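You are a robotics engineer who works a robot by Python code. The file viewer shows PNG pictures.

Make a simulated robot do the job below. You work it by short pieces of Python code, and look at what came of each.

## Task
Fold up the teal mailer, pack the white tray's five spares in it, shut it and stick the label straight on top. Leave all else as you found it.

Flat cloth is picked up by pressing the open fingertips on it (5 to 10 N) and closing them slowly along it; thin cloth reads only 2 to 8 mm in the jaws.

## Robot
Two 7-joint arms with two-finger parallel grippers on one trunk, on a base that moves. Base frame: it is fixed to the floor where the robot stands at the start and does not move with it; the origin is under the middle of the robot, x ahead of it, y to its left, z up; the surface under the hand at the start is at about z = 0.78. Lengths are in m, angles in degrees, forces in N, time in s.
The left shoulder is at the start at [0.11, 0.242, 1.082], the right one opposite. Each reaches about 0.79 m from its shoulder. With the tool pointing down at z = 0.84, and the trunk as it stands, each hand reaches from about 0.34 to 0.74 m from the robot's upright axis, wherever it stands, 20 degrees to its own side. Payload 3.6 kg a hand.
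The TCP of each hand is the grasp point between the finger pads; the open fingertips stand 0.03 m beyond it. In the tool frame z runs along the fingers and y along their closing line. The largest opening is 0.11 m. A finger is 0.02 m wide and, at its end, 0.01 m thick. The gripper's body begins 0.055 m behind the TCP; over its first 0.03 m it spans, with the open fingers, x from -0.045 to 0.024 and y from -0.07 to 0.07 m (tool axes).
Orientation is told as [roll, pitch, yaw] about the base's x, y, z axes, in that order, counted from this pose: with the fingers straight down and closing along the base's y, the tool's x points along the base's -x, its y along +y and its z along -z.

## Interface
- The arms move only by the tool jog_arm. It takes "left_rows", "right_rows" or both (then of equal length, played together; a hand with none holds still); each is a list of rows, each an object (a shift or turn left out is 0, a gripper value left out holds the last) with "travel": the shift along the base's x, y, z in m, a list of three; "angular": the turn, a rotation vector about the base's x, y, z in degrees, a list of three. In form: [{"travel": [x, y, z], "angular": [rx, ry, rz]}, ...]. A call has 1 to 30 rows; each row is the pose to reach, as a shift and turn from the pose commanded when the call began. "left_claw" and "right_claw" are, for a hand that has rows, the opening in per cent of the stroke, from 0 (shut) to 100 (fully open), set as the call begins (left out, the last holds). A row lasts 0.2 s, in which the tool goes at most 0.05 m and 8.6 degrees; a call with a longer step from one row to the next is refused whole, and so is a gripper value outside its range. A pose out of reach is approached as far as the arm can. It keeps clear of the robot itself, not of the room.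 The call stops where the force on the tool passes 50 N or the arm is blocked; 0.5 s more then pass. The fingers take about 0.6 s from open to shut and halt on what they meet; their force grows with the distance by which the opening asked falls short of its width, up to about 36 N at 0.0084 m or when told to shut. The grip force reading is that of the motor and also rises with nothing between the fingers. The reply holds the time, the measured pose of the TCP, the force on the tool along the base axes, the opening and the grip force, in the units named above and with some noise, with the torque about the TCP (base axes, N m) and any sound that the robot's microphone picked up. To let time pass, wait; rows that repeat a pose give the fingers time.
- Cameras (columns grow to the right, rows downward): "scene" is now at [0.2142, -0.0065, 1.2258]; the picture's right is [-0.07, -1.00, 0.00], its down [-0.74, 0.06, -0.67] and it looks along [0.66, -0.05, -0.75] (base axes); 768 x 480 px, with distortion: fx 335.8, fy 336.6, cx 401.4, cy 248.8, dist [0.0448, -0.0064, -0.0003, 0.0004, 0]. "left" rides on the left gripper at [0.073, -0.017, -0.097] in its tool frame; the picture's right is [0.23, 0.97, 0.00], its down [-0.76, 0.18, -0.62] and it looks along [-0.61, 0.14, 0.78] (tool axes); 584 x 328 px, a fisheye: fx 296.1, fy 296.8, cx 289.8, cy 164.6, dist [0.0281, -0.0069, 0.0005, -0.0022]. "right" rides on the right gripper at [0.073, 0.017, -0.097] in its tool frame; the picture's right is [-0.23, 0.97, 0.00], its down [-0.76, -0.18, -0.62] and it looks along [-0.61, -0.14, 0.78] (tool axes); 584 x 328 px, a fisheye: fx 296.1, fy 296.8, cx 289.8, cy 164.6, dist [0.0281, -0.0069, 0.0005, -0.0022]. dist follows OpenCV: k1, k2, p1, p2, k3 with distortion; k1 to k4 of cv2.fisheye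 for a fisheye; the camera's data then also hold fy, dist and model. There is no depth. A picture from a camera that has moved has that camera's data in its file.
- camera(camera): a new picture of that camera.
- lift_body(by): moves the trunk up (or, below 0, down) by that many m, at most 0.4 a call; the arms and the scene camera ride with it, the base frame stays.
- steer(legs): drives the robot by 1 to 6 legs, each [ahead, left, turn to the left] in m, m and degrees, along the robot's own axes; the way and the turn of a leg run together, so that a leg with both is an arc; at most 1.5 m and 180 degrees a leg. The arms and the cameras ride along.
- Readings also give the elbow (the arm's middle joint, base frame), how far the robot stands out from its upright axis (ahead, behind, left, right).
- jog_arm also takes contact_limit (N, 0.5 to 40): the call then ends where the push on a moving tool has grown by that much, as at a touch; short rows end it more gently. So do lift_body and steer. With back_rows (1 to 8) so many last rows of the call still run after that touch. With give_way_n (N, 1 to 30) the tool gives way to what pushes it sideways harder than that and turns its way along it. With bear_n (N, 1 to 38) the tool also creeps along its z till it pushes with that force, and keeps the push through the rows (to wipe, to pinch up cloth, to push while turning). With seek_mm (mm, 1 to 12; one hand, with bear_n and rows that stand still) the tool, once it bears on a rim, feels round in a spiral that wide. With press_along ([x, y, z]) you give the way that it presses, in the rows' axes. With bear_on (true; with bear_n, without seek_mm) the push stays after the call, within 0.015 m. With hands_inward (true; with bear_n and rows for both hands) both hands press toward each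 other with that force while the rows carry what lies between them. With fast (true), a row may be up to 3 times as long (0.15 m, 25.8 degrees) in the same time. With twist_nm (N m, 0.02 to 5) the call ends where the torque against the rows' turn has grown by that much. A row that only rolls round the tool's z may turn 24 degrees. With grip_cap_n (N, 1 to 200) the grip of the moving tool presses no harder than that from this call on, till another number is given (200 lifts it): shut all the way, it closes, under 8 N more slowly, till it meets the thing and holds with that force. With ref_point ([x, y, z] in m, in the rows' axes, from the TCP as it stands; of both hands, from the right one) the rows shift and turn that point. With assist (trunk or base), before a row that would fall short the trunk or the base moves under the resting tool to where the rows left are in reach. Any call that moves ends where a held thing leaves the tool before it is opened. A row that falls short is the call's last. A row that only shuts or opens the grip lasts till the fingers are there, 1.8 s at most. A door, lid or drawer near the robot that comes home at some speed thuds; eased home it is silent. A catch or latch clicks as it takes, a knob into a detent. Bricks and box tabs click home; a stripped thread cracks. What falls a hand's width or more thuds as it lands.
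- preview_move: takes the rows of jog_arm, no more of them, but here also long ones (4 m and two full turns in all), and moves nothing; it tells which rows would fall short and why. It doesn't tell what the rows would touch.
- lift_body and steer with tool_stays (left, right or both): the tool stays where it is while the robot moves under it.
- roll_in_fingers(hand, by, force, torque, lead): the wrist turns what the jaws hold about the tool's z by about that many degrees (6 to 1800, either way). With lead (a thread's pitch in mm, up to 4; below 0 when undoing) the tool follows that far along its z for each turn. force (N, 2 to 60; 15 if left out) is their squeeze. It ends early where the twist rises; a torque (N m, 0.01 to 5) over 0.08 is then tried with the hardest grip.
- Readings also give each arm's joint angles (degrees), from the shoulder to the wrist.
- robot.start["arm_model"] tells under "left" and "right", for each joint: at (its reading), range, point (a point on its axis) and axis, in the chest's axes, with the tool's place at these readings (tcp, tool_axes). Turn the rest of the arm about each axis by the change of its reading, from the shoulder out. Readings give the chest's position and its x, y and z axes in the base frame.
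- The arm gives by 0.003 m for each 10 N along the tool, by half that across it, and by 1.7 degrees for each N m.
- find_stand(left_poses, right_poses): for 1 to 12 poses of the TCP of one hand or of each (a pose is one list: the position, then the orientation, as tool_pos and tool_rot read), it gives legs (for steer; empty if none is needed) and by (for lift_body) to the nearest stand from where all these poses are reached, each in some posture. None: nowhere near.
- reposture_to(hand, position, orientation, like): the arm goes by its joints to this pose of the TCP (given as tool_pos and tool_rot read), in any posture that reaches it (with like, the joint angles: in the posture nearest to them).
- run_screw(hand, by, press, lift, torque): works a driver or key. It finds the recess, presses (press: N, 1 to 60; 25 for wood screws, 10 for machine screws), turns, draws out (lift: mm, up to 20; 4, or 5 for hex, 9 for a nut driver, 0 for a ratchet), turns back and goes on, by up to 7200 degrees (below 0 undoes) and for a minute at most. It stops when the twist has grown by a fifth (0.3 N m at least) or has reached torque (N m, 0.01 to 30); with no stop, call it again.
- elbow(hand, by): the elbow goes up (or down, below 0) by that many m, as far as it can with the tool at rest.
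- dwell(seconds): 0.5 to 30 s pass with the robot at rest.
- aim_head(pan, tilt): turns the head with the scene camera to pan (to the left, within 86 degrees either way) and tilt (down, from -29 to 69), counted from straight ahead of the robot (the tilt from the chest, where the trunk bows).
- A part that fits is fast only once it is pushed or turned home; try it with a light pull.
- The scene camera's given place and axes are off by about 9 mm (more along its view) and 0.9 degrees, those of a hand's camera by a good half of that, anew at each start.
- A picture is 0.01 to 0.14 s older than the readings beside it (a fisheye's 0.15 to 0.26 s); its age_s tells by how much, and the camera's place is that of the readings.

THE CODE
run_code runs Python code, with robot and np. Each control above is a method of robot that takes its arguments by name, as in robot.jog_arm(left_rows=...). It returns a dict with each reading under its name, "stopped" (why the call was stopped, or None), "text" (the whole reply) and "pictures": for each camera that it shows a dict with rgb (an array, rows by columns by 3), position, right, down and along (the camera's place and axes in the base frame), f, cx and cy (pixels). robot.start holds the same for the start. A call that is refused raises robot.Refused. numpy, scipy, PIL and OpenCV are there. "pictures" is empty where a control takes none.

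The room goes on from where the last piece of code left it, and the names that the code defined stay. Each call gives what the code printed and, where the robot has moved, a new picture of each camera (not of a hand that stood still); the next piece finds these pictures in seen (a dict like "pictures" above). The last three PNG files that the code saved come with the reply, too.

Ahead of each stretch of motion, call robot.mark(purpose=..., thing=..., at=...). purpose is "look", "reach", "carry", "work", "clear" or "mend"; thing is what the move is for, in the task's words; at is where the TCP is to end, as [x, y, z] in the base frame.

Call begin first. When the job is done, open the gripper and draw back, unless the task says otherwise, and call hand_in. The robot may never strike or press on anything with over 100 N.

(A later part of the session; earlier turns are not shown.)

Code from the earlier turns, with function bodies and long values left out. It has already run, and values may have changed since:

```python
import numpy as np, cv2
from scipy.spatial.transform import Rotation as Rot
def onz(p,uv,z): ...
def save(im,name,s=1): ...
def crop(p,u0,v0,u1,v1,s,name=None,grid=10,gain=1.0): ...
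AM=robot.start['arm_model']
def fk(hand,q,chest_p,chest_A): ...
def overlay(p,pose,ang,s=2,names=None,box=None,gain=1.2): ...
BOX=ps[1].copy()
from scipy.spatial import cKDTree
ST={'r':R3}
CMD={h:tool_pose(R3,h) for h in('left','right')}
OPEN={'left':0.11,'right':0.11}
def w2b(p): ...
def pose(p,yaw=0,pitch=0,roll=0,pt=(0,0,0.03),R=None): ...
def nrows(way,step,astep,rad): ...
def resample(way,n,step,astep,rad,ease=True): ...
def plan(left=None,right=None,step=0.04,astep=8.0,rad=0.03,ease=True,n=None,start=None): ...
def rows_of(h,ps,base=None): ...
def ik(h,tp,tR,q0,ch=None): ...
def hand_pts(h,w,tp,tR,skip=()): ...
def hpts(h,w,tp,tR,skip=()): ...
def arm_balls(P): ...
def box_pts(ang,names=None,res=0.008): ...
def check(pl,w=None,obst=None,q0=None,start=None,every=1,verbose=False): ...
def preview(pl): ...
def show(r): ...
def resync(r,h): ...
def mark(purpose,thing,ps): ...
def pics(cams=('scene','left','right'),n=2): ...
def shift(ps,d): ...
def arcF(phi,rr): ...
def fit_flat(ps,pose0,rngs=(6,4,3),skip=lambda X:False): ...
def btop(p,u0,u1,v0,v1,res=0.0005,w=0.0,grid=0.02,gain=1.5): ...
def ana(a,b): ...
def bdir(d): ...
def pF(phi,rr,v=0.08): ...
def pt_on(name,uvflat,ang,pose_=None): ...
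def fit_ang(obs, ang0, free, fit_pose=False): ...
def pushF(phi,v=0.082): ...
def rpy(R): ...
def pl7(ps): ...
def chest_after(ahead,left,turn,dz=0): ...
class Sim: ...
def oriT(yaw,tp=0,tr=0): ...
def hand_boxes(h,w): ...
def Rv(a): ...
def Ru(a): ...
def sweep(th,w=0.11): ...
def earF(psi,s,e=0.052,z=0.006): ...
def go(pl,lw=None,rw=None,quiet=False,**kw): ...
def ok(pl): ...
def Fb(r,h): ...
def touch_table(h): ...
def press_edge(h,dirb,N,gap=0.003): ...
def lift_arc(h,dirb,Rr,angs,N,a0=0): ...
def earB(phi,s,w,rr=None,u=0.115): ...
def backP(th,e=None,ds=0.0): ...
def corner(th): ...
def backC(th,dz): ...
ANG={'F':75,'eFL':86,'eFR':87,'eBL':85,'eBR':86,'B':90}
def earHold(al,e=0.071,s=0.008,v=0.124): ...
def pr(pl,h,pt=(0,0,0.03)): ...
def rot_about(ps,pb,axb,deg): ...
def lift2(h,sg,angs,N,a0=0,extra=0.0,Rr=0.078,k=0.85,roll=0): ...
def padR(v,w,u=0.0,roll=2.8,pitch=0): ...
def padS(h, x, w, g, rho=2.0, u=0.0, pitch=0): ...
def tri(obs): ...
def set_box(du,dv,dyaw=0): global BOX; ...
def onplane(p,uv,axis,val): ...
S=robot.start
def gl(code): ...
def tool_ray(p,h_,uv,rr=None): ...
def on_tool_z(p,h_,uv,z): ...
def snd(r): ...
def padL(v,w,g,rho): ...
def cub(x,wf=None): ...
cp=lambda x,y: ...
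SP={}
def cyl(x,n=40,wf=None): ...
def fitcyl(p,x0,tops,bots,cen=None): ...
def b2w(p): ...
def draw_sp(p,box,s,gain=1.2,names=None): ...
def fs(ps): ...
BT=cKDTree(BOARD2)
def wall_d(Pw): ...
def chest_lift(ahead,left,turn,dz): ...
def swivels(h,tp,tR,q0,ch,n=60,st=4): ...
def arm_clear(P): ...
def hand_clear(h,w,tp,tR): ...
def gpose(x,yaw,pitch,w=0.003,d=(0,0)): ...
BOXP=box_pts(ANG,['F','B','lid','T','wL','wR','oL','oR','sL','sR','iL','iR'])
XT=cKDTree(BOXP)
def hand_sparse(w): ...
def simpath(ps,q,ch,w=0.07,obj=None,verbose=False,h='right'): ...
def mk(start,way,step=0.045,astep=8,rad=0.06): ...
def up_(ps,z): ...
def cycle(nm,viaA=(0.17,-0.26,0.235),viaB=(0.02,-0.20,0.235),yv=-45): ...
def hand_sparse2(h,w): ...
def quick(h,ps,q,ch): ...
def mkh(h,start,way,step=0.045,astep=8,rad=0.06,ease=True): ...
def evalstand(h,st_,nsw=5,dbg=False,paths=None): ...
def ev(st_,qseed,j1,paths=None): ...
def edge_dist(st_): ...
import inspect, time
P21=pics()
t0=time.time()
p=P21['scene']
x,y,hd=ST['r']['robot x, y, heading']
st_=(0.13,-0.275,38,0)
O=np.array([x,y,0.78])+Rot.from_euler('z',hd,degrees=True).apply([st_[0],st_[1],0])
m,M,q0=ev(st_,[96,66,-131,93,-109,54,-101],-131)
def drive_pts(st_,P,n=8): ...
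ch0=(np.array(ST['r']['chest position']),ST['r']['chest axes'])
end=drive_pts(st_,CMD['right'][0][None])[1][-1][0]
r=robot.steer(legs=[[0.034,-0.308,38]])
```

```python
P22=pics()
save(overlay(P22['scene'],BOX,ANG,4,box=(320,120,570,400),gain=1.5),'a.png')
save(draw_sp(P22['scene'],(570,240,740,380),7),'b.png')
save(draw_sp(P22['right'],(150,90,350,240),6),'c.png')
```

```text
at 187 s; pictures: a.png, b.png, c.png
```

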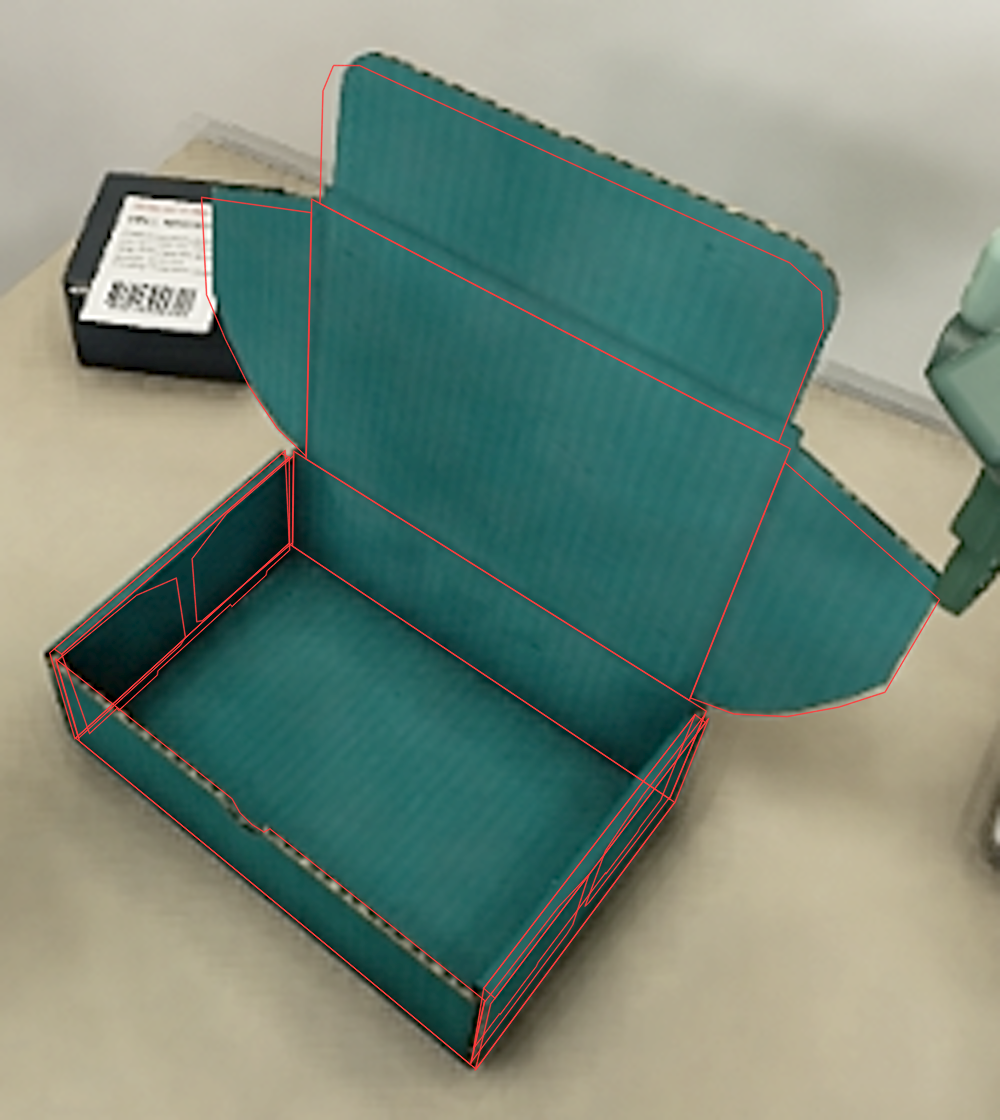

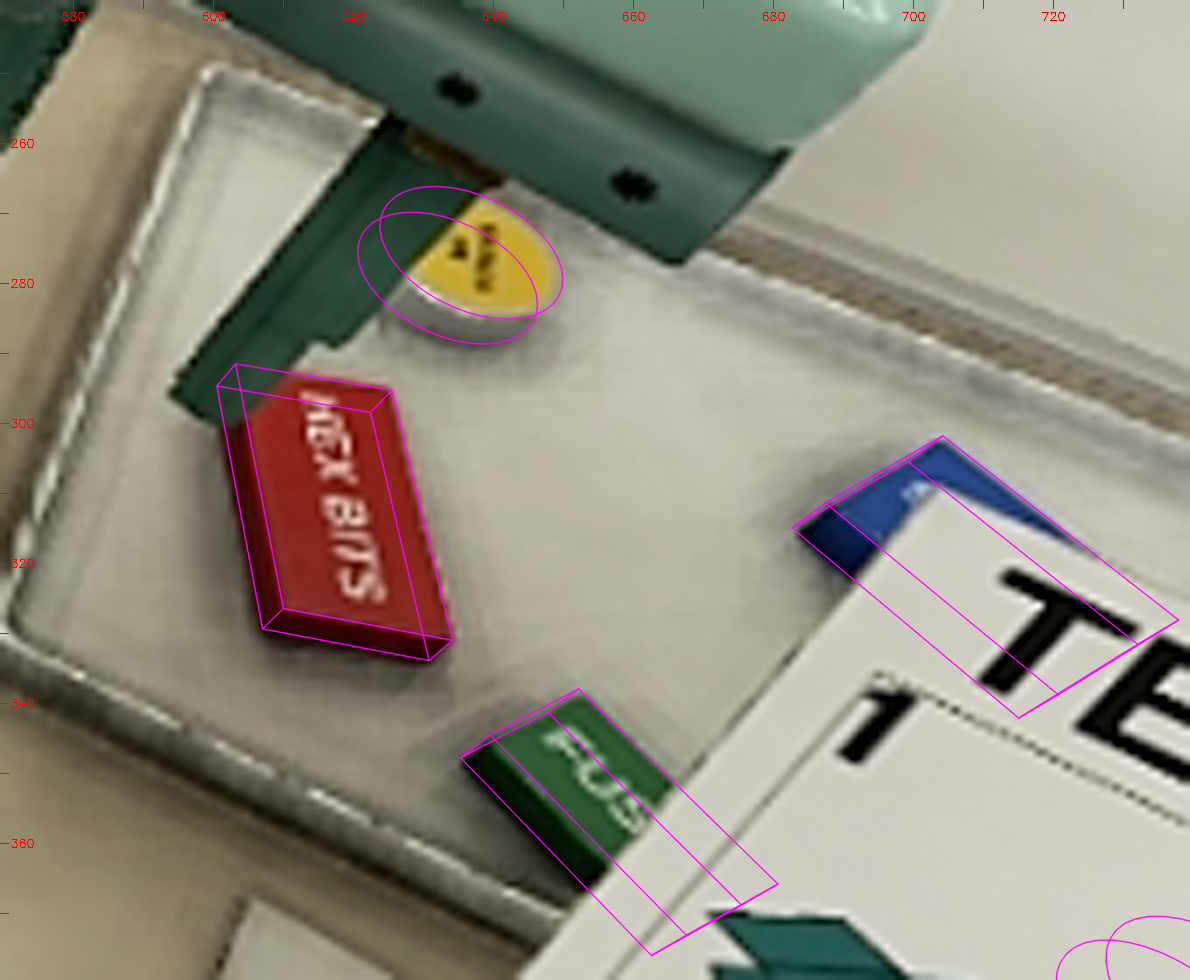

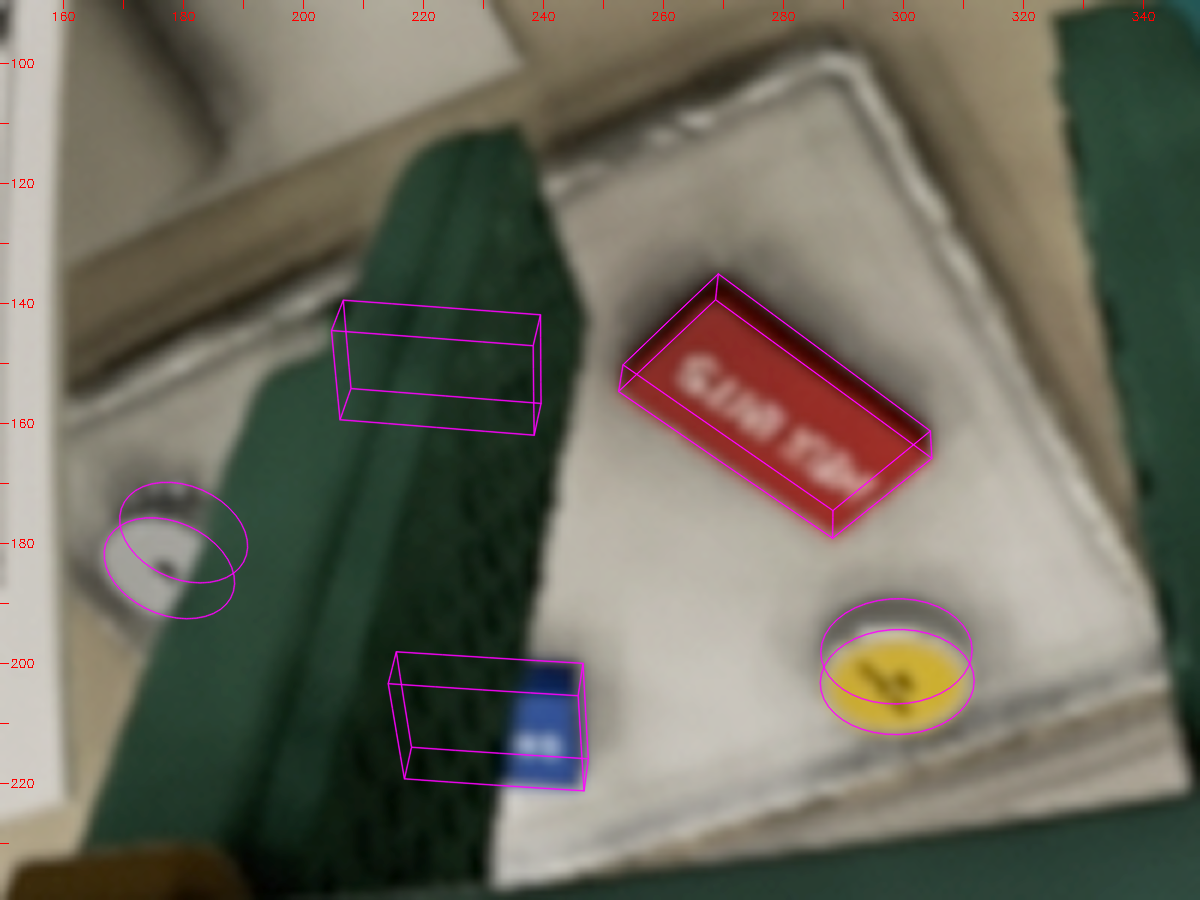

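```python
print(SP)
p=P22['scene']
x_=fit_ang([(p,'T',(0,0),(0,0))][:0]+[],ANG,[]) if False else None
```

```text
{'red': array([ 2.54396389e-01, -3.05617677e-01,  2.77850078e+01,  7.83203977e-02,
        4.06952529e-02,  1.19904633e-02]), 'green': array([ 2.08265471e-01, -3.87609610e-01,  6.47505518e+01,  5.48581200e-02,
        3.05196137e-02,  1.41479819e-02]), 'blue': array([ 3.42958755e-01, -4.40098264e-01,  6.67918294e+01,  6.10180046e-02,
        4.69683792e-02,  1.40729332e-02]), 'tin': array([ 0.36147325, -0.30667849,  0.02387305,  0.01323827]), 'pulley': array([ 0.24159737, -0.49928048,  0.02098572,  0.0161649 ])}
at 187 s; pictures: none, as the robot has not moved
```

```python
def chest(): return (np.array(ST['r']['chest position']),ST['r']['chest axes'])
def qnow(h): return np.array(ST['r'][h+'_joint angles'],float)
ANG['lid']=-4
print(ANG, BOXP.shape)
G=gpose(SP['blue'],-23.2,-12)
ways=[pose((0.19,-0.27,0.235),-23,-5),up_(G,0.09),G]
pl=plan(right=ways)
q,worst,Q=simpath(pl['right'],qnow('right'),chest(),w=0.085,verbose=True)
print(worst)
```

```text
{'F': 90, 'eFL': 90, 'eFR': 90, 'eBL': 90, 'eBR': 90, 'B': 87, 'oR': 90, 'sR': 80, 'iR': 100, 'oL': 90, 'sL': 80, 'iL': 100, 'lid': -4} (3436, 3)
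0 [  59. -221.  264.] {'ik': -0.0, 'lim': 0.019, 'aB': 0.161, 'aX': 0.136, 'aW': 0.26, 'hB': 0.068, 'hX': 0.057, 'hW': 0.304, 'head': 0.205, 'tor': 0.198} [104, 54, -92, 125, -121, 111, -97] [ 0.13 -0.5   0.48]
1 [  93. -233.  256.] {'ik': -0.0, 'lim': 0.022, 'aB': 0.152, 'aX': 0.135, 'aW': 0.266, 'hB': 0.045, 'hX': 0.05, 'hW': 0.272, 'head': 0.208, 'tor': 0.231} [103, 58, -94, 122, -123, 110, -100] [ 0.12 -0.52  0.47]
2 [ 128. -246.  249.] {'ik': -0.0, 'lim': 0.026, 'aB': 0.138, 'aX': 0.14, 'aW': 0.245, 'hB': 0.034, 'hX': 0.06, 'hW': 0.241, 'head': 0.211, 'tor': 0.265} [103, 61, -95, 118, -125, 109, -102] [ 0.12 -0.54  0.47]
3 [ 162. -259.  241.] {'ik': -0.0, 'lim': 0.03, 'aB': 0.131, 'aX': 0.152, 'aW': 0.216, 'hB': 0.034, 'hX': 0.089, 'hW': 0.209, 'head': 0.212, 'tor': 0.299} [102, 63, -96, 114, -126, 107, -104] [ 0.11 -0.55  0.47]
4 [ 193. -276.  229.] {'ik': -0.0, 'lim': 0.035, 'aB': 0.124, 'aX': 0.169, 'aW': 0.191, 'hB': 0.053, 'hX': 0.113, 'hW': 0.182, 'head': 0.214, 'tor': 0.329} [101, 66, -97, 109, -127, 105, -107] [ 0.11 -0.56  0.46]
5 [ 216. -299.  211.] {'ik': -0.0, 'lim': 0.036, 'aB': 0.114, 'aX': 0.188, 'aW': 0.174, 'hB': 0.064, 'hX': 0.127, 'hW': 0.163, 'head': 0.216, 'tor': 0.349} [99, 68, -98, 107, -128, 102, -110] [ 0.11 -0.57  0.46]
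6 [ 238. -323.  191.] {'ik': -0.0, 'lim': 0.036, 'aB': 0.109, 'aX': 0.197, 'aW': 0.158, 'hB': 0.074, 'hX': 0.137, 'hW': 0.146, 'head': 0.218, 'tor': 0.367} [97, 70, -99, 104, -128, 98, -113] [ 0.1  -0.58  0.45]
7 [ 259. -347.  172.] {'ik': -0.0, 'lim': 0.036, 'aB': 0.111, 'aX': 0.21, 'aW': 0.143, 'hB': 0.066, 'hX': 0.144, 'hW': 0.129, 'head': 0.219, 'tor': 0.369} [95, 72, -100, 100, -128, 94, -115] [ 0.1  -0.59  0.45]
8 [ 281. -371.  152.] {'ik': -0.0, 'lim': 0.036, 'aB': 0.119, 'aX': 0.226, 'aW': 0.127, 'hB': 0.066, 'hX': 0.157, 'hW': 0.111, 'head': 0.22, 'tor': 0.369} [93, 73, -101, 96, -128, 89, -118] [ 0.09 -0.59  0.44]
9 [ 302. -395.  132.] {'ik': -0.0, 'lim': 0.037, 'aB': 0.112, 'aX': 0.245, 'aW': 0.112, 'hB': 0.081, 'hX': 0.178, 'hW': 0.094, 'head': 0.221, 'tor': 0.369} [90, 73, -101, 90, -127, 84, -121] [ 0.09 -0.6   0.43]
10 [ 323. -418.  113.] {'ik': -0.0, 'lim': 0.039, 'aB': 0.104, 'aX': 0.261, 'aW': 0.096, 'hB': 0.104, 'hX': 0.203, 'hW': 0.077, 'head': 0.221, 'tor': 0.369} [87, 73, -102, 84, -125, 79, -124] [ 0.09 -0.6   0.43]
11 [ 340. -437.   86.] {'ik': -0.0, 'lim': 0.042, 'aB': 0.093, 'aX': 0.273, 'aW': 0.084, 'hB': 0.128, 'hX': 0.226, 'hW': 0.064, 'head': 0.221, 'tor': 0.368} [84, 71, -102, 78, -122, 73, -125] [ 0.1  -0.59  0.42]
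12 [ 343. -440.   50.] {'ik': -0.0, 'lim': 0.045, 'aB': 0.076, 'aX': 0.267, 'aW': 0.082, 'hB': 0.138, 'hX': 0.231, 'hW': 0.061, 'head': 0.222, 'tor': 0.365} [79, 68, -102, 72, -119, 67, -124] [ 0.1  -0.58  0.4 ]
13 [ 343. -440.   20.] {'ik': -0.0, 'lim': 0.045, 'aB': 0.06, 'aX': 0.263, 'aW': 0.082, 'hB': 0.138, 'hX': 0.232, 'hW': 0.061, 'head': 0.222, 'tor': 0.362} [75, 65, -102, 68, -117, 62, -123] [ 0.1  -0.56  0.39]
14 [ 343. -440.    5.] {'ik': -0.0, 'lim': 0.045, 'aB': 0.051, 'aX': 0.262, 'aW': 0.082, 'hB': 0.138, 'hX': 0.233, 'hW': 0.061, 'head': 0.222, 'tor': 0.359} [73, 64, -102, 65, -116, 60, -123] [ 0.1  -0.56  0.38]
{'ik': (-0.0, 14), 'lim': (0.019, 0), 'aB': (0.051, 14), 'aX': (0.135, 1), 'aW': (0.082, 12), 'hB': (0.034, 3), 'hX': (0.05, 1), 'hW': (0.061, 12), 'head': (0.205, 0), 'tor': (0.198, 0)}
at 187 s; pictures: none, as the robot has not moved
```

```python
PK={'blue':(-23.2,-12),'tin':(-20,-14),'pulley':(-40,0),'red':(-62.2,0),'green':(-25.2,0)}
PLC={'blue':(0.04,0.055,0),'tin':(0.04,-0.058,0),'pulley':(0.005,-0.006,-90),'red':(-0.04,0.047,0),'green':(-0.042,-0.055,0)}
def Gp(n): return gpose(SP[n],*PK[n])
def Pp_(n): return gpose(PLC[n],PLC[n][2],PK[n][1],w=0.003)
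def transit(n,back=False):
    yw=PK[n][0]; pt=PK[n][1]
    a=[up_(Gp(n),0.09),gpose((0.19,-0.26),-40 if yw>-45 else yw,pt*0.5,w=0.23),gpose((0.03,-0.205),-40,pt*0.5,w=0.24)]
    return a
def carry_ways(n): return transit(n)+[up_(Pp_(n),0.125),Pp_(n)]
def reach_ways(prev,n): return [up_(Pp_(prev),0.125)]+transit(n)[::-1]+[Gp(n)]
def simall(order,q,verbose=None,first=None):
    ch=chest(); cur=CMD['right']; prev=None
    for n in order:
        w=first if prev is None else reach_ways(prev,n)
        if w is None: w=transit(n)[::-1][1:]+[Gp(n)]
        ps=plan(right=w,start={'right':cur})['right']; q,worst,Q=simpath(ps,q,ch,w=0.085,verbose=verbose==n+'r')
        print(n,'reach',len(ps),{k:v for k,v in worst.items() if k in('ik','lim','aB','aX','aW','hB','hW')},np.round(q).astype(int).tolist())
        ps=plan(right=carry_ways(n),start={'right':Gp(n)})['right']; q,worst,Q=simpath(ps,q,ch,w=0.06,verbose=verbose==n+'c')
        print(n,'carry',len(ps),{k:v for k,v in worst.items() if k in('ik','lim','aB','aX','hX','hB','tor')},np.round(q).astype(int).tolist())
        cur=Pp_(n); prev=n
simall(['blue','tin','pulley','red','green'],qnow('right'))
print(np.array(AM['right']['range']))
```

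```text
blue reach 15 {'ik': (-0.0, 14), 'lim': (0.019, 0), 'aB': (0.051, 14), 'aX': (0.129, 1), 'aW': (0.082, 12), 'hB': (0.04, 2), 'hW': (0.061, 12)} [72, 64, -102, 65, -116, 60, -123]
blue carry 25 {'ik': (-0.0, 24), 'lim': (0.015, 24), 'aB': (0.062, 0), 'aX': (0.037, 22), 'hB': (0.051, 10), 'hX': (0.008, 24), 'tor': (0.173, 24)} [74, -8, -103, 42, -135, 82, -104]
tin reach 23 {'ik': (-0.0, 22), 'lim': (0.016, 0), 'aB': (0.037, 22), 'aX': (0.036, 1), 'aW': (0.056, 22), 'hB': (0.043, 12), 'hW': (0.03, 20)} [74, 44, -98, 50, -121, 67, -124]
tin carry 21 {'ik': (-0.0, 20), 'lim': (0.018, 20), 'aB': (0.035, 20), 'aX': (0.033, 18), 'hB': (0.052, 8), 'hX': (0.005, 20), 'tor': (0.197, 12)} [77, 15, -109, 84, -146, 86, -84]
pulley reach 23 {'ik': (-0.0, 22), 'lim': (0.019, 8), 'aB': (0.032, 22), 'aX': (0.033, 0), 'aW': (0.15, 20), 'hB': (0.039, 11), 'hW': (0.145, 22)} [73, 80, -108, 84, -106, 57, -110]
pulley carry 24 {'ik': (-0.0, 23), 'lim': (0.019, 13), 'aB': (0.028, 22), 'aX': (0.02, 20), 'hB': (0.045, 7), 'hX': (0.015, 16), 'tor': (0.216, 14)} [67, 8, -89, 68, -143, 92, -15]
red reach 21 {'ik': (-0.0, 20), 'lim': (0.019, 9), 'aB': (0.028, 0), 'aX': (0.02, 1), 'aW': (0.114, 18), 'hB': (0.046, 12), 'hW': (0.105, 18)} [70, 55, -93, 75, -119, 73, -76]
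red carry 22 {'ik': (-0.0, 21), 'lim': (0.017, 21), 'aB': (0.045, 0), 'aX': (0.047, 19), 'hB': (0.055, 7), 'hX': (0.017, 21), 'tor': (0.18, 21)} [73, -6, -101, 53, -128, 83, -100]
green reach 23 {'ik': (-0.0, 22), 'lim': (0.018, 0), 'aB': (0.024, 22), 'aX': (0.047, 1), 'aW': (0.17, 22), 'hB': (0.021, 22), 'hW': (0.168, 15)} [73, 70, -104, 93, -119, 64, -105]
green carry 21 {'ik': (-0.0, 20), 'lim': (0.018, 11), 'aB': (0.024, 20), 'aX': (0.048, 20), 'hB': (0.021, 2), 'hX': (0.011, 20), 'tor': (0.201, 13)} [74, 14, -105, 87, -136, 83, -84]
[[ -66.  170.]
 [ -23.  147.]
 [-147.  147.]
 [   2.  144.]
 [-164.  164.]
 [-164.  164.]
 [-172.  172.]]
at 187 s; pictures: none, as the robot has not moved
```

```python
G=Gp('blue')
pl=plan(right=transit('blue')[::-1][1:2]+[up_(G,0.07)])
q,worst,Q=simpath(pl['right'],qnow('right'),chest(),w=0.085); print(worst,q.round(),ok(pl))
if ok(pl) and worst['hB'][0]>0.03:
    mark('reach','seal kit (spare)',G)
    r=go(pl,rw=0.085)
    P23=pics(('scene','right'))
    save(draw_sp(P23['right'],(100,0,500,260),3),'a.png')
```

```text
{'ik': (-0.0, 12), 'lim': (0.019, 0), 'aB': (0.088, 12), 'aX': (0.129, 1), 'aW': (0.082, 12), 'hB': (0.04, 2), 'hX': (0.047, 1), 'hW': (0.061, 12), 'head': (0.205, 0), 'tor': (0.2, 0)} [  82.   70. -102.   76. -121.   71. -125.] True
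left tip [-215.6  134.6  247.8] yaw,roll,pitch [37.8  1.2 -1. ] F [0.3 0.4 0.1] M [-0.02  0.01  0.  ] w 0.0403 0.1 q [105, 55, -98, 123, 126, -105, 99]
right tip [ 342.5 -441.4   74.9] yaw,roll,pitch [-23.1  -4.6 -11.2] F [ 0.2 -0.1 -0.3] M [ 0.02  0.   -0.01] w 0.0855 0.0 q [80, 71, -100, 76, -122, 71, -125]
None | time_s: 190.5 ; right joints allow a turn about the tool's z of: [300.0, -50.0] ; stops so far: 1, the hardest at 57 N
at 191 s; pictures: scene, right, a.png
```

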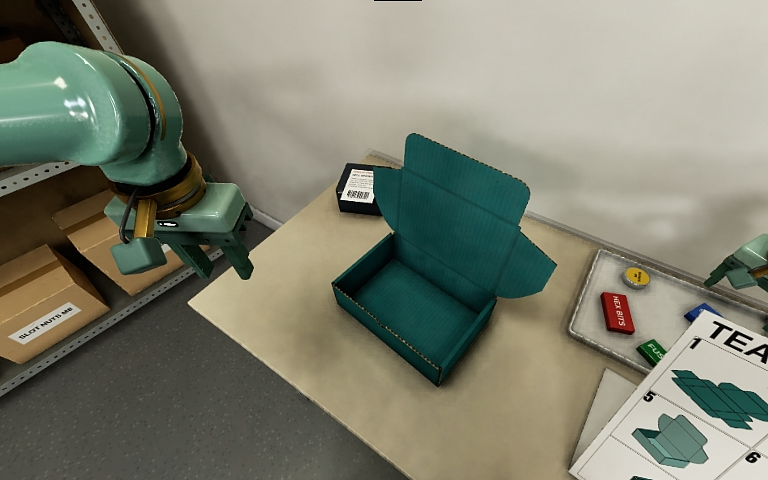

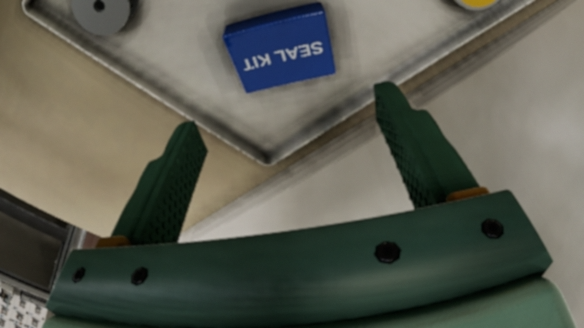

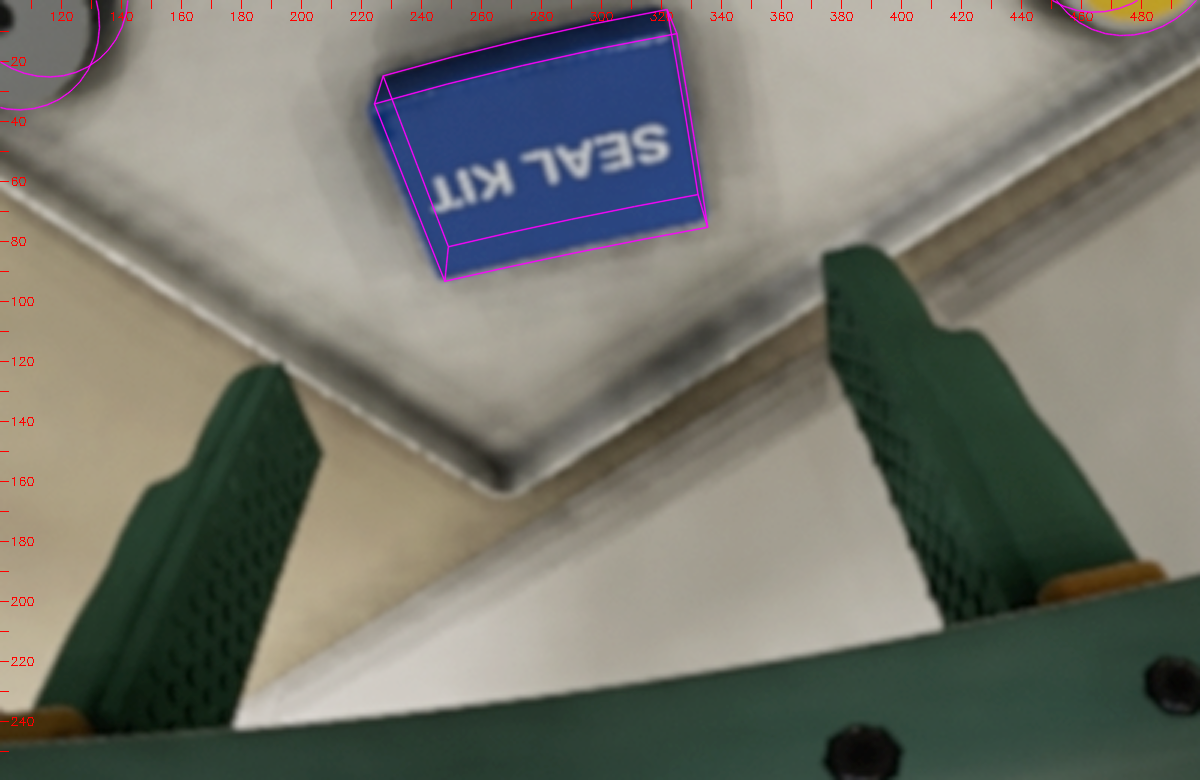

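```python
p=P23['right']; zr=BOX[2]+0.008
RIM=[w2b(onz(p,uv,zr)).ravel() for uv in [(267,163),(100,62),(30,14),(500,27),(400,80)]]
ps_=P23['scene']
RIM+=[w2b(onz(ps_,uv,zr)).ravel() for uv in [(599,249),(569,331),(640,367),(700,285)]]
print(np.round(RIM,4))
def fingers_xy(ps,w):
    out=[]
    for sg in(1,-1):
        out.append(np.array([w2b(ps[0]+ps[1]@[x_,sg*(w/2+y_),0.03]).ravel()[:2] for x_,y_ in[(-.01,0),(.01,0),(.01,.011),(-.01,.011)]]))
    return out
def topview(opn):
    im=np.full((800,900,3),255,np.uint8); f=lambda Q:(np.c_[(-0.22-np.atleast_2d(Q)[:,1])*2400,(0.44-np.atleast_2d(Q)[:,0])*2400]).astype(np.int32)
    for q_ in RIM: cv2.circle(im,tuple(int(v) for v in f(q_)[0]),4,(0,0,0),-1)
    for a,b in[(0,2),(0,5),(5,6),(6,7)]: cv2.polylines(im,[f(np.array([RIM[a],RIM[b]]))],False,(0,0,0),1)
    for n,x in SP.items():
        Q=cub(x)[:4] if len(x)==6 else cyl(x)[0]
        cv2.polylines(im,[f(Q)],True,(200,0,0),2)
        for Fq in fingers_xy(Gp(n),opn[n]): cv2.polylines(im,[f(Fq)],True,(0,150,0),2)
    return im
OPN={'blue':0.085,'tin':0.068,'pulley':0.062,'red':0.10,'green':0.075}
save(topview(OPN),'a.png')
```

```text
[[ 0.4254 -0.5192  0.008 ]
 [ 0.2632 -0.5426  0.008 ]
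 [ 0.1965 -0.5486  0.008 ]
 [ 0.4093 -0.2964  0.008 ]
 [ 0.412  -0.3844  0.008 ]
 [ 0.3901 -0.223   0.008 ]
 [ 0.1552 -0.2528  0.008 ]
 [ 0.1686 -0.3708  0.008 ]
 [ 0.4223 -0.4091  0.008 ]]
at 191 s; pictures: a.png
```

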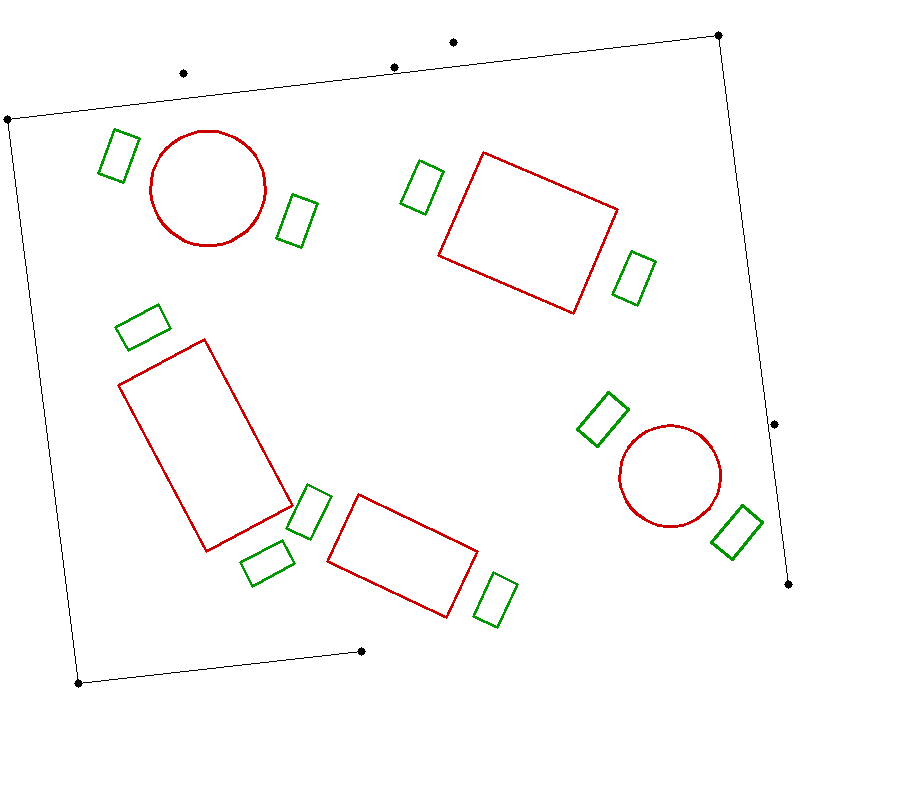

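```python
def hold(h,n=1): return {h:[CMD[h]]*n}
def grab(n,G,wclose):
    pl=plan(right=[G],step=0.035)
    r=go(pl)
    if r['stopped'] or abs(r['right_force'][2])>4: return r,False
    r=go(hold('right'),rw=wclose)
    return r,(r['right_grasp_force']>5 and r['right_grip_width']>wclose+0.001)
r,good=grab('blue',Gp('blue'),0.054)
print(good)
```

```text
left tip [-215.6  134.6  247.9] yaw,roll,pitch [37.9  1.2 -0.9] F [-0.5  0.8 -0.2] M [-0.02  0.01  0.  ] w 0.0403 0.1 q [105, 55, -98, 123, 126, -105, 99]
right tip [ 340.9 -441.2    3.7] yaw,roll,pitch [-22.5  -4.6 -11. ] F [-0.2  0.6 -0.7] M [-0.03 -0.02  0.02] w 0.0855 0.1 q [71, 64, -100, 66, -117, 60, -124]
None | time_s: 191.4 ; right joints allow a turn about the tool's z of: [300.0, -50.0] ; stops so far: 1, the hardest at 57 N
left tip [-215.5  134.6  247.8] yaw,roll,pitch [37.8  1.3 -1. ] F [ 0.2 -0.4  0.1] M [-0.02 -0.04  0.  ] w 0.0403 0.1 q [105, 55, -98, 123, 126, -105, 99]
right tip [ 344.2 -441.2    5.8] yaw,roll,pitch [-23.   -4.8 -10.9] F [ 0.3  0.5 -0.5] M [-0.03 -0.01  0.  ] w 0.0609 28.1 q [71, 64, -99, 65, -117, 61, -124]
None | time_s: 192.3 ; right joints allow a turn about the tool's z of: [300.0, -50.0] ; stops so far: 1, the hardest at 57 N
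True
at 192 s; pictures: scene, right
```

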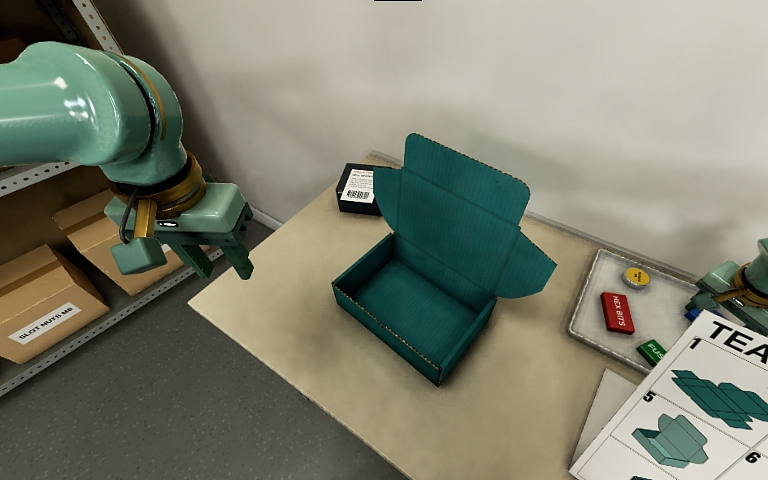

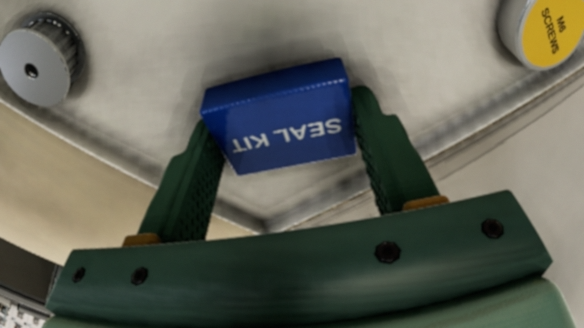

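```python
def objpts(n,G):
    x=SP[n]; Q=cub(x) if len(x)==6 else np.vstack(cyl(x))
    if len(x)==6: Q=np.vstack([np.linspace(Q[a],Q[b],6) for a,b in[(0,1),(1,2),(2,3),(3,0),(4,5),(5,6),(6,7),(7,4)]])
    Q=Q+[0,0,0.004]
    return (b2w(Q)-G[0])@G[1]
def left_clear(Qs,ps,w):
    ch=chest(); q=qnow('left'); tp,tR,Pj,A=fk('left',q,*ch); C,Rb=arm_balls(Pj); H=hpts('left',OPEN['left'],*CMD['left']); T=cKDTree(H); m=1
    for q_,(tp,tR) in zip(Qs,ps):
        _,_,P2,_=fk('right',q_,*ch); C2,R2=arm_balls(P2); H2=hpts('right',w,tp,tR)[::5]
        m=min(m,T.query(H2)[0].min(),(T.query(C2)[0]-R2).min(),(np.linalg.norm(C[:,None]-C2[None],axis=2)-Rb[:,None]-R2[None]).min())
    return m
def carry_plan(n,dw=0.0008):
    Pn=up_(Pp_(n),dw)
    a=plan(right=transit(n)+[up_(Pn,0.125),up_(Pn,0.004)],step=0.042)
    a['right']+=[up_(Pn,0.001),Pn]
    return a
n='blue'; pl=carry_plan(n)
q,worst,Q=simpath(pl['right'],qnow('right'),chest(),w=0.06,obj=objpts(n,Gp(n)),verbose=True); print(worst,left_clear(Q,pl['right'],0.06),ok(pl))
```

```text
0 [ 343. -440.   26.] {'ik': -0.0, 'lim': 0.046, 'aB': 0.061, 'aX': 0.264, 'aW': 0.082, 'hB': 0.138, 'hX': 0.231, 'hW': 0.061, 'head': 0.223, 'tor': 0.363} [74, 66, -100, 69, -118, 64, -124] [ 0.1  -0.57  0.39]
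1 [ 343. -440.   68.] {'ik': -0.0, 'lim': 0.043, 'aB': 0.083, 'aX': 0.271, 'aW': 0.082, 'hB': 0.137, 'hX': 0.23, 'hW': 0.062, 'head': 0.222, 'tor': 0.367} [79, 70, -100, 75, -121, 70, -125] [ 0.1  -0.58  0.41]
2 [ 331. -426.  104.] {'ik': -0.0, 'lim': 0.039, 'aB': 0.1, 'aX': 0.266, 'aW': 0.09, 'hB': 0.115, 'hX': 0.212, 'hW': 0.07, 'head': 0.221, 'tor': 0.369} [85, 72, -100, 81, -125, 78, -124] [ 0.09 -0.59  0.42]
3 [ 308. -399.  126.] {'ik': -0.0, 'lim': 0.036, 'aB': 0.109, 'aX': 0.245, 'aW': 0.106, 'hB': 0.092, 'hX': 0.181, 'hW': 0.087, 'head': 0.221, 'tor': 0.369} [88, 72, -100, 88, -128, 84, -118] [ 0.09 -0.59  0.43]
4 [ 284. -371.  147.] {'ik': -0.0, 'lim': 0.034, 'aB': 0.117, 'aX': 0.223, 'aW': 0.123, 'hB': 0.079, 'hX': 0.155, 'hW': 0.104, 'head': 0.22, 'tor': 0.368} [90, 71, -99, 94, -130, 91, -112] [ 0.1  -0.59  0.44]
5 [ 261. -343.  168.] {'ik': -0.0, 'lim': 0.033, 'aB': 0.112, 'aX': 0.202, 'aW': 0.139, 'hB': 0.085, 'hX': 0.137, 'hW': 0.121, 'head': 0.219, 'tor': 0.367} [93, 70, -98, 98, -131, 97, -107] [ 0.1  -0.58  0.44]
6 [ 237. -315.  189.] {'ik': -0.0, 'lim': 0.033, 'aB': 0.11, 'aX': 0.187, 'aW': 0.156, 'hB': 0.068, 'hX': 0.127, 'hW': 0.139, 'head': 0.217, 'tor': 0.364} [95, 67, -98, 102, -131, 102, -101] [ 0.11 -0.57  0.45]
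7 [ 213. -287.  210.] {'ik': -0.0, 'lim': 0.033, 'aB': 0.118, 'aX': 0.17, 'aW': 0.172, 'hB': 0.058, 'hX': 0.101, 'hW': 0.156, 'head': 0.214, 'tor': 0.361} [97, 64, -96, 105, -131, 107, -96] [ 0.11 -0.55  0.45]
8 [ 185. -262.  228.] {'ik': -0.0, 'lim': 0.034, 'aB': 0.131, 'aX': 0.146, 'aW': 0.194, 'hB': 0.06, 'hX': 0.08, 'hW': 0.179, 'head': 0.212, 'tor': 0.344} [99, 61, -95, 107, -130, 111, -90] [ 0.12 -0.53  0.46]
9 [ 147. -245.  234.] {'ik': -0.0, 'lim': 0.031, 'aB': 0.133, 'aX': 0.124, 'aW': 0.229, 'hB': 0.051, 'hX': 0.066, 'hW': 0.214, 'head': 0.21, 'tor': 0.307} [99, 58, -94, 113, -130, 113, -83] [ 0.12 -0.52  0.46]
10 [ 108. -232.  236.] {'ik': -0.0, 'lim': 0.025, 'aB': 0.141, 'aX': 0.111, 'aW': 0.259, 'hB': 0.062, 'hX': 0.037, 'hW': 0.252, 'head': 0.208, 'tor': 0.269} [98, 56, -93, 119, -131, 115, -75] [ 0.13 -0.5   0.46]
11 [  68. -218.  239.] {'ik': -0.0, 'lim': 0.021, 'aB': 0.142, 'aX': 0.109, 'aW': 0.255, 'hB': 0.078, 'hX': 0.03, 'hW': 0.29, 'head': 0.205, 'tor': 0.232} [98, 51, -91, 123, -131, 116, -67] [ 0.13 -0.48  0.46]
12 [  35. -196.  236.] {'ik': -0.0, 'lim': 0.019, 'aB': 0.139, 'aX': 0.108, 'aW': 0.249, 'hB': 0.108, 'hX': 0.034, 'hW': 0.321, 'head': 0.2, 'tor': 0.203} [97, 45, -91, 125, -131, 117, -62] [ 0.13 -0.45  0.46]
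13 [  32. -157.  221.] {'ik': -0.0, 'lim': 0.026, 'aB': 0.134, 'aX': 0.084, 'aW': 0.246, 'hB': 0.142, 'hX': 0.026, 'hW': 0.324, 'head': 0.194, 'tor': 0.207} [96, 38, -93, 118, -133, 115, -65] [ 0.13 -0.41  0.45]
14 [  33. -119.  204.] {'ik': -0.0, 'lim': 0.03, 'aB': 0.128, 'aX': 0.066, 'aW': 0.249, 'hB': 0.176, 'hX': 0.024, 'hW': 0.323, 'head': 0.188, 'tor': 0.219} [95, 31, -95, 111, -134, 112, -70] [ 0.12 -0.37  0.45]
15 [ 35. -80. 188.] {'ik': -0.0, 'lim': 0.029, 'aB': 0.122, 'aX': 0.058, 'aW': 0.255, 'hB': 0.205, 'hX': 0.024, 'hW': 0.32, 'head': 0.181, 'tor': 0.235} [94, 24, -96, 102, -135, 109, -76] [ 0.11 -0.34  0.44]
16 [ 36. -41. 171.] {'ik': -0.0, 'lim': 0.029, 'aB': 0.117, 'aX': 0.053, 'aW': 0.266, 'hB': 0.238, 'hX': 0.024, 'hW': 0.316, 'head': 0.174, 'tor': 0.254} [93, 18, -98, 93, -135, 106, -83] [ 0.1  -0.3   0.43]
17 [ 38.  -2. 155.] {'ik': -0.0, 'lim': 0.029, 'aB': 0.119, 'aX': 0.052, 'aW': 0.282, 'hB': 0.274, 'hX': 0.025, 'hW': 0.313, 'head': 0.167, 'tor': 0.248} [91, 11, -99, 82, -135, 103, -90] [ 0.08 -0.27  0.42]
18 [ 39.  36. 138.] {'ik': -0.0, 'lim': 0.026, 'aB': 0.127, 'aX': 0.052, 'aW': 0.304, 'hB': 0.311, 'hX': 0.026, 'hW': 0.31, 'head': 0.159, 'tor': 0.225} [90, 3, -100, 70, -134, 99, -98] [ 0.05 -0.24  0.41]
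19 [ 40.  55. 102.] {'ik': -0.0, 'lim': 0.021, 'aB': 0.125, 'aX': 0.043, 'aW': 0.322, 'hB': 0.33, 'hX': 0.024, 'hW': 0.309, 'head': 0.157, 'tor': 0.208} [85, -2, -101, 60, -135, 94, -103] [ 0.03 -0.22  0.39]
20 [40. 55. 60.] {'ik': -0.0, 'lim': 0.019, 'aB': 0.115, 'aX': 0.036, 'aW': 0.329, 'hB': 0.33, 'hX': 0.02, 'hW': 0.309, 'head': 0.159, 'tor': 0.199} [80, -4, -101, 55, -136, 90, -103] [ 0.02 -0.22  0.36]
21 [40. 55. 27.] {'ik': -0.0, 'lim': 0.017, 'aB': 0.114, 'aX': 0.041, 'aW': 0.329, 'hB': 0.33, 'hX': 0.02, 'hW': 0.309, 'head': 0.159, 'tor': 0.185} [76, -6, -102, 48, -136, 86, -103] [ 0.   -0.22  0.34]
22 [40. 55. 10.] {'ik': -0.0, 'lim': 0.015, 'aB': 0.117, 'aX': 0.045, 'aW': 0.329, 'hB': 0.33, 'hX': 0.011, 'hW': 0.309, 'head': 0.159, 'tor': 0.176} [74, -8, -102, 44, -136, 83, -104] [-0.01 -0.21  0.33]
23 [40. 55.  7.] {'ik': -0.0, 'lim': 0.015, 'aB': 0.118, 'aX': 0.045, 'aW': 0.329, 'hB': 0.33, 'hX': 0.009, 'hW': 0.309, 'head': 0.159, 'tor': 0.174} [74, -8, -102, 43, -136, 83, -104] [-0.01 -0.21  0.33]
24 [40. 55.  6.] {'ik': -0.0, 'lim': 0.015, 'aB': 0.118, 'aX': 0.045, 'aW': 0.329, 'hB': 0.33, 'hX': 0.008, 'hW': 0.309, 'head': 0.159, 'tor': 0.174} [74, -8, -102, 43, -136, 83, -104] [-0.01 -0.21  0.33]
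{'ik': (-0.0, 24), 'lim': (0.015, 24), 'aB': (0.061, 0), 'aX': (0.036, 20), 'aW': (0.082, 0), 'hB': (0.051, 9), 'hX': (0.008, 24), 'hW': (0.061, 0), 'head': (0.157, 19), 'tor': (0.174, 24)} 0.10729326508714196 True
at 192 s; pictures: scene
```

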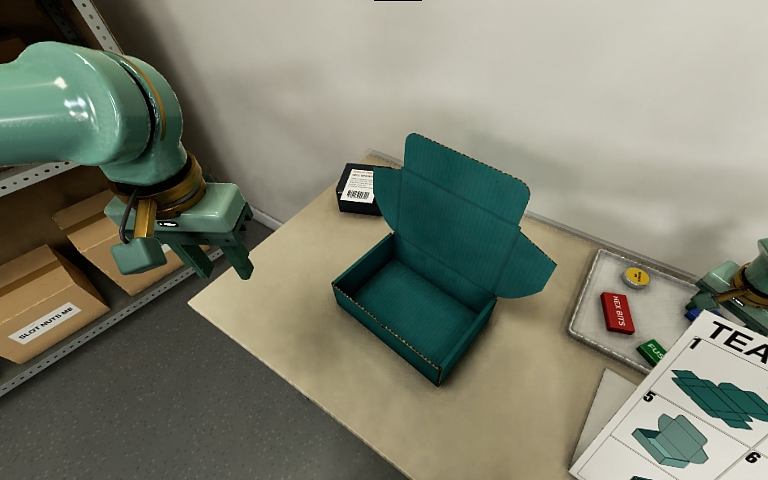

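```python
mark('carry','seal kit (spare)',pl['right'][-1])
r=go(pl); snd(r)
P24=pics(('scene','right'))
```

```text
left tip [-215.6  135.   247.8] yaw,roll,pitch [37.8  1.3 -1. ] F [ 0.2 -0.1 -0.6] M [-0.   -0.01  0.01] w 0.0403 0.1 q [106, 55, -98, 123, 126, -105, 99]
right tip [40.6 56.1  7.1] yaw,roll,pitch [ -0.5  -0.3 -12.1] F [ 0.   0.5 -0.7] M [ 0.03 -0.02 -0.01] w 0.0609 28.5 q [74, -8, -103, 43, -135, 83, -104]
None | time_s: 197.6 ; right joints allow a turn about the tool's z of: [280.0, -70.0] ; stops so far: 1, the hardest at 57 N
SOUND: []
at 198 s; pictures: scene, right
```

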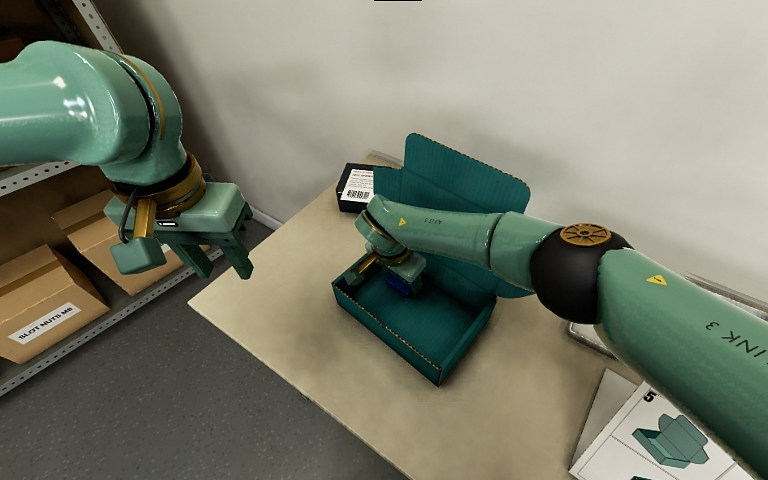

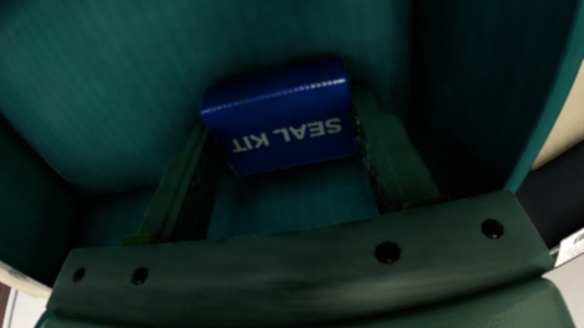

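```python
def reach_plan(n,above=0.06):
    cur=CMD['right']
    a=plan(right=[up_(cur,0.125)]+transit(n)[::-1][:2]+[up_(Gp(n),0.11),up_(Gp(n),above)],step=0.042)
    a['right']=[cur]+a['right']
    return a
n='tin'; pl=reach_plan(n)
q,worst,Q=simpath(pl['right']+[Gp(n)],qnow('right'),chest(),w=0.072); print(len(pl['right']),worst,ok(pl))
if ok(pl) and min(worst[k][0] for k in('aB','aX','hB','hW'))>0.025:
    mark('reach','tin of M6 screws (spare)',Gp(n))
    r=go(pl,rw=0.072); snd(r)
    P25=pics(('scene','right'))
    save(draw_sp(P25['right'],(100,0,500,260),3),'a.png')
```

```text
22 {'ik': (-0.0, 22), 'lim': (0.015, 0), 'aB': (0.037, 22), 'aX': (0.036, 2), 'aW': (0.056, 22), 'hB': (0.048, 13), 'hX': (0.008, 0), 'hW': (0.03, 20), 'head': (0.156, 3), 'tor': (0.175, 0)} True
left tip [-215.5  134.6  247.9] yaw,roll,pitch [37.8  1.3 -1. ] F [-0.8 -0.6  0.1] M [ 0.01 -0.03  0.04] w 0.0403 0.0 q [105, 55, -98, 123, 125, -104, 99]
right tip [ 363.6 -307.4   66.2] yaw,roll,pitch [-19.8  -4.7 -13.2] F [-0.2 -0.3  0.2] M [-0.01 -0.02 -0.04] w 0.0722 0.1 q [81, 49, -99, 60, -124, 74, -123]
None | time_s: 202.6 ; right joints allow a turn about the tool's z of: [310.0, -50.0] ; stops so far: 1, the hardest at 57 N
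SOUND: []
at 203 s; pictures: scene, right, a.png
```

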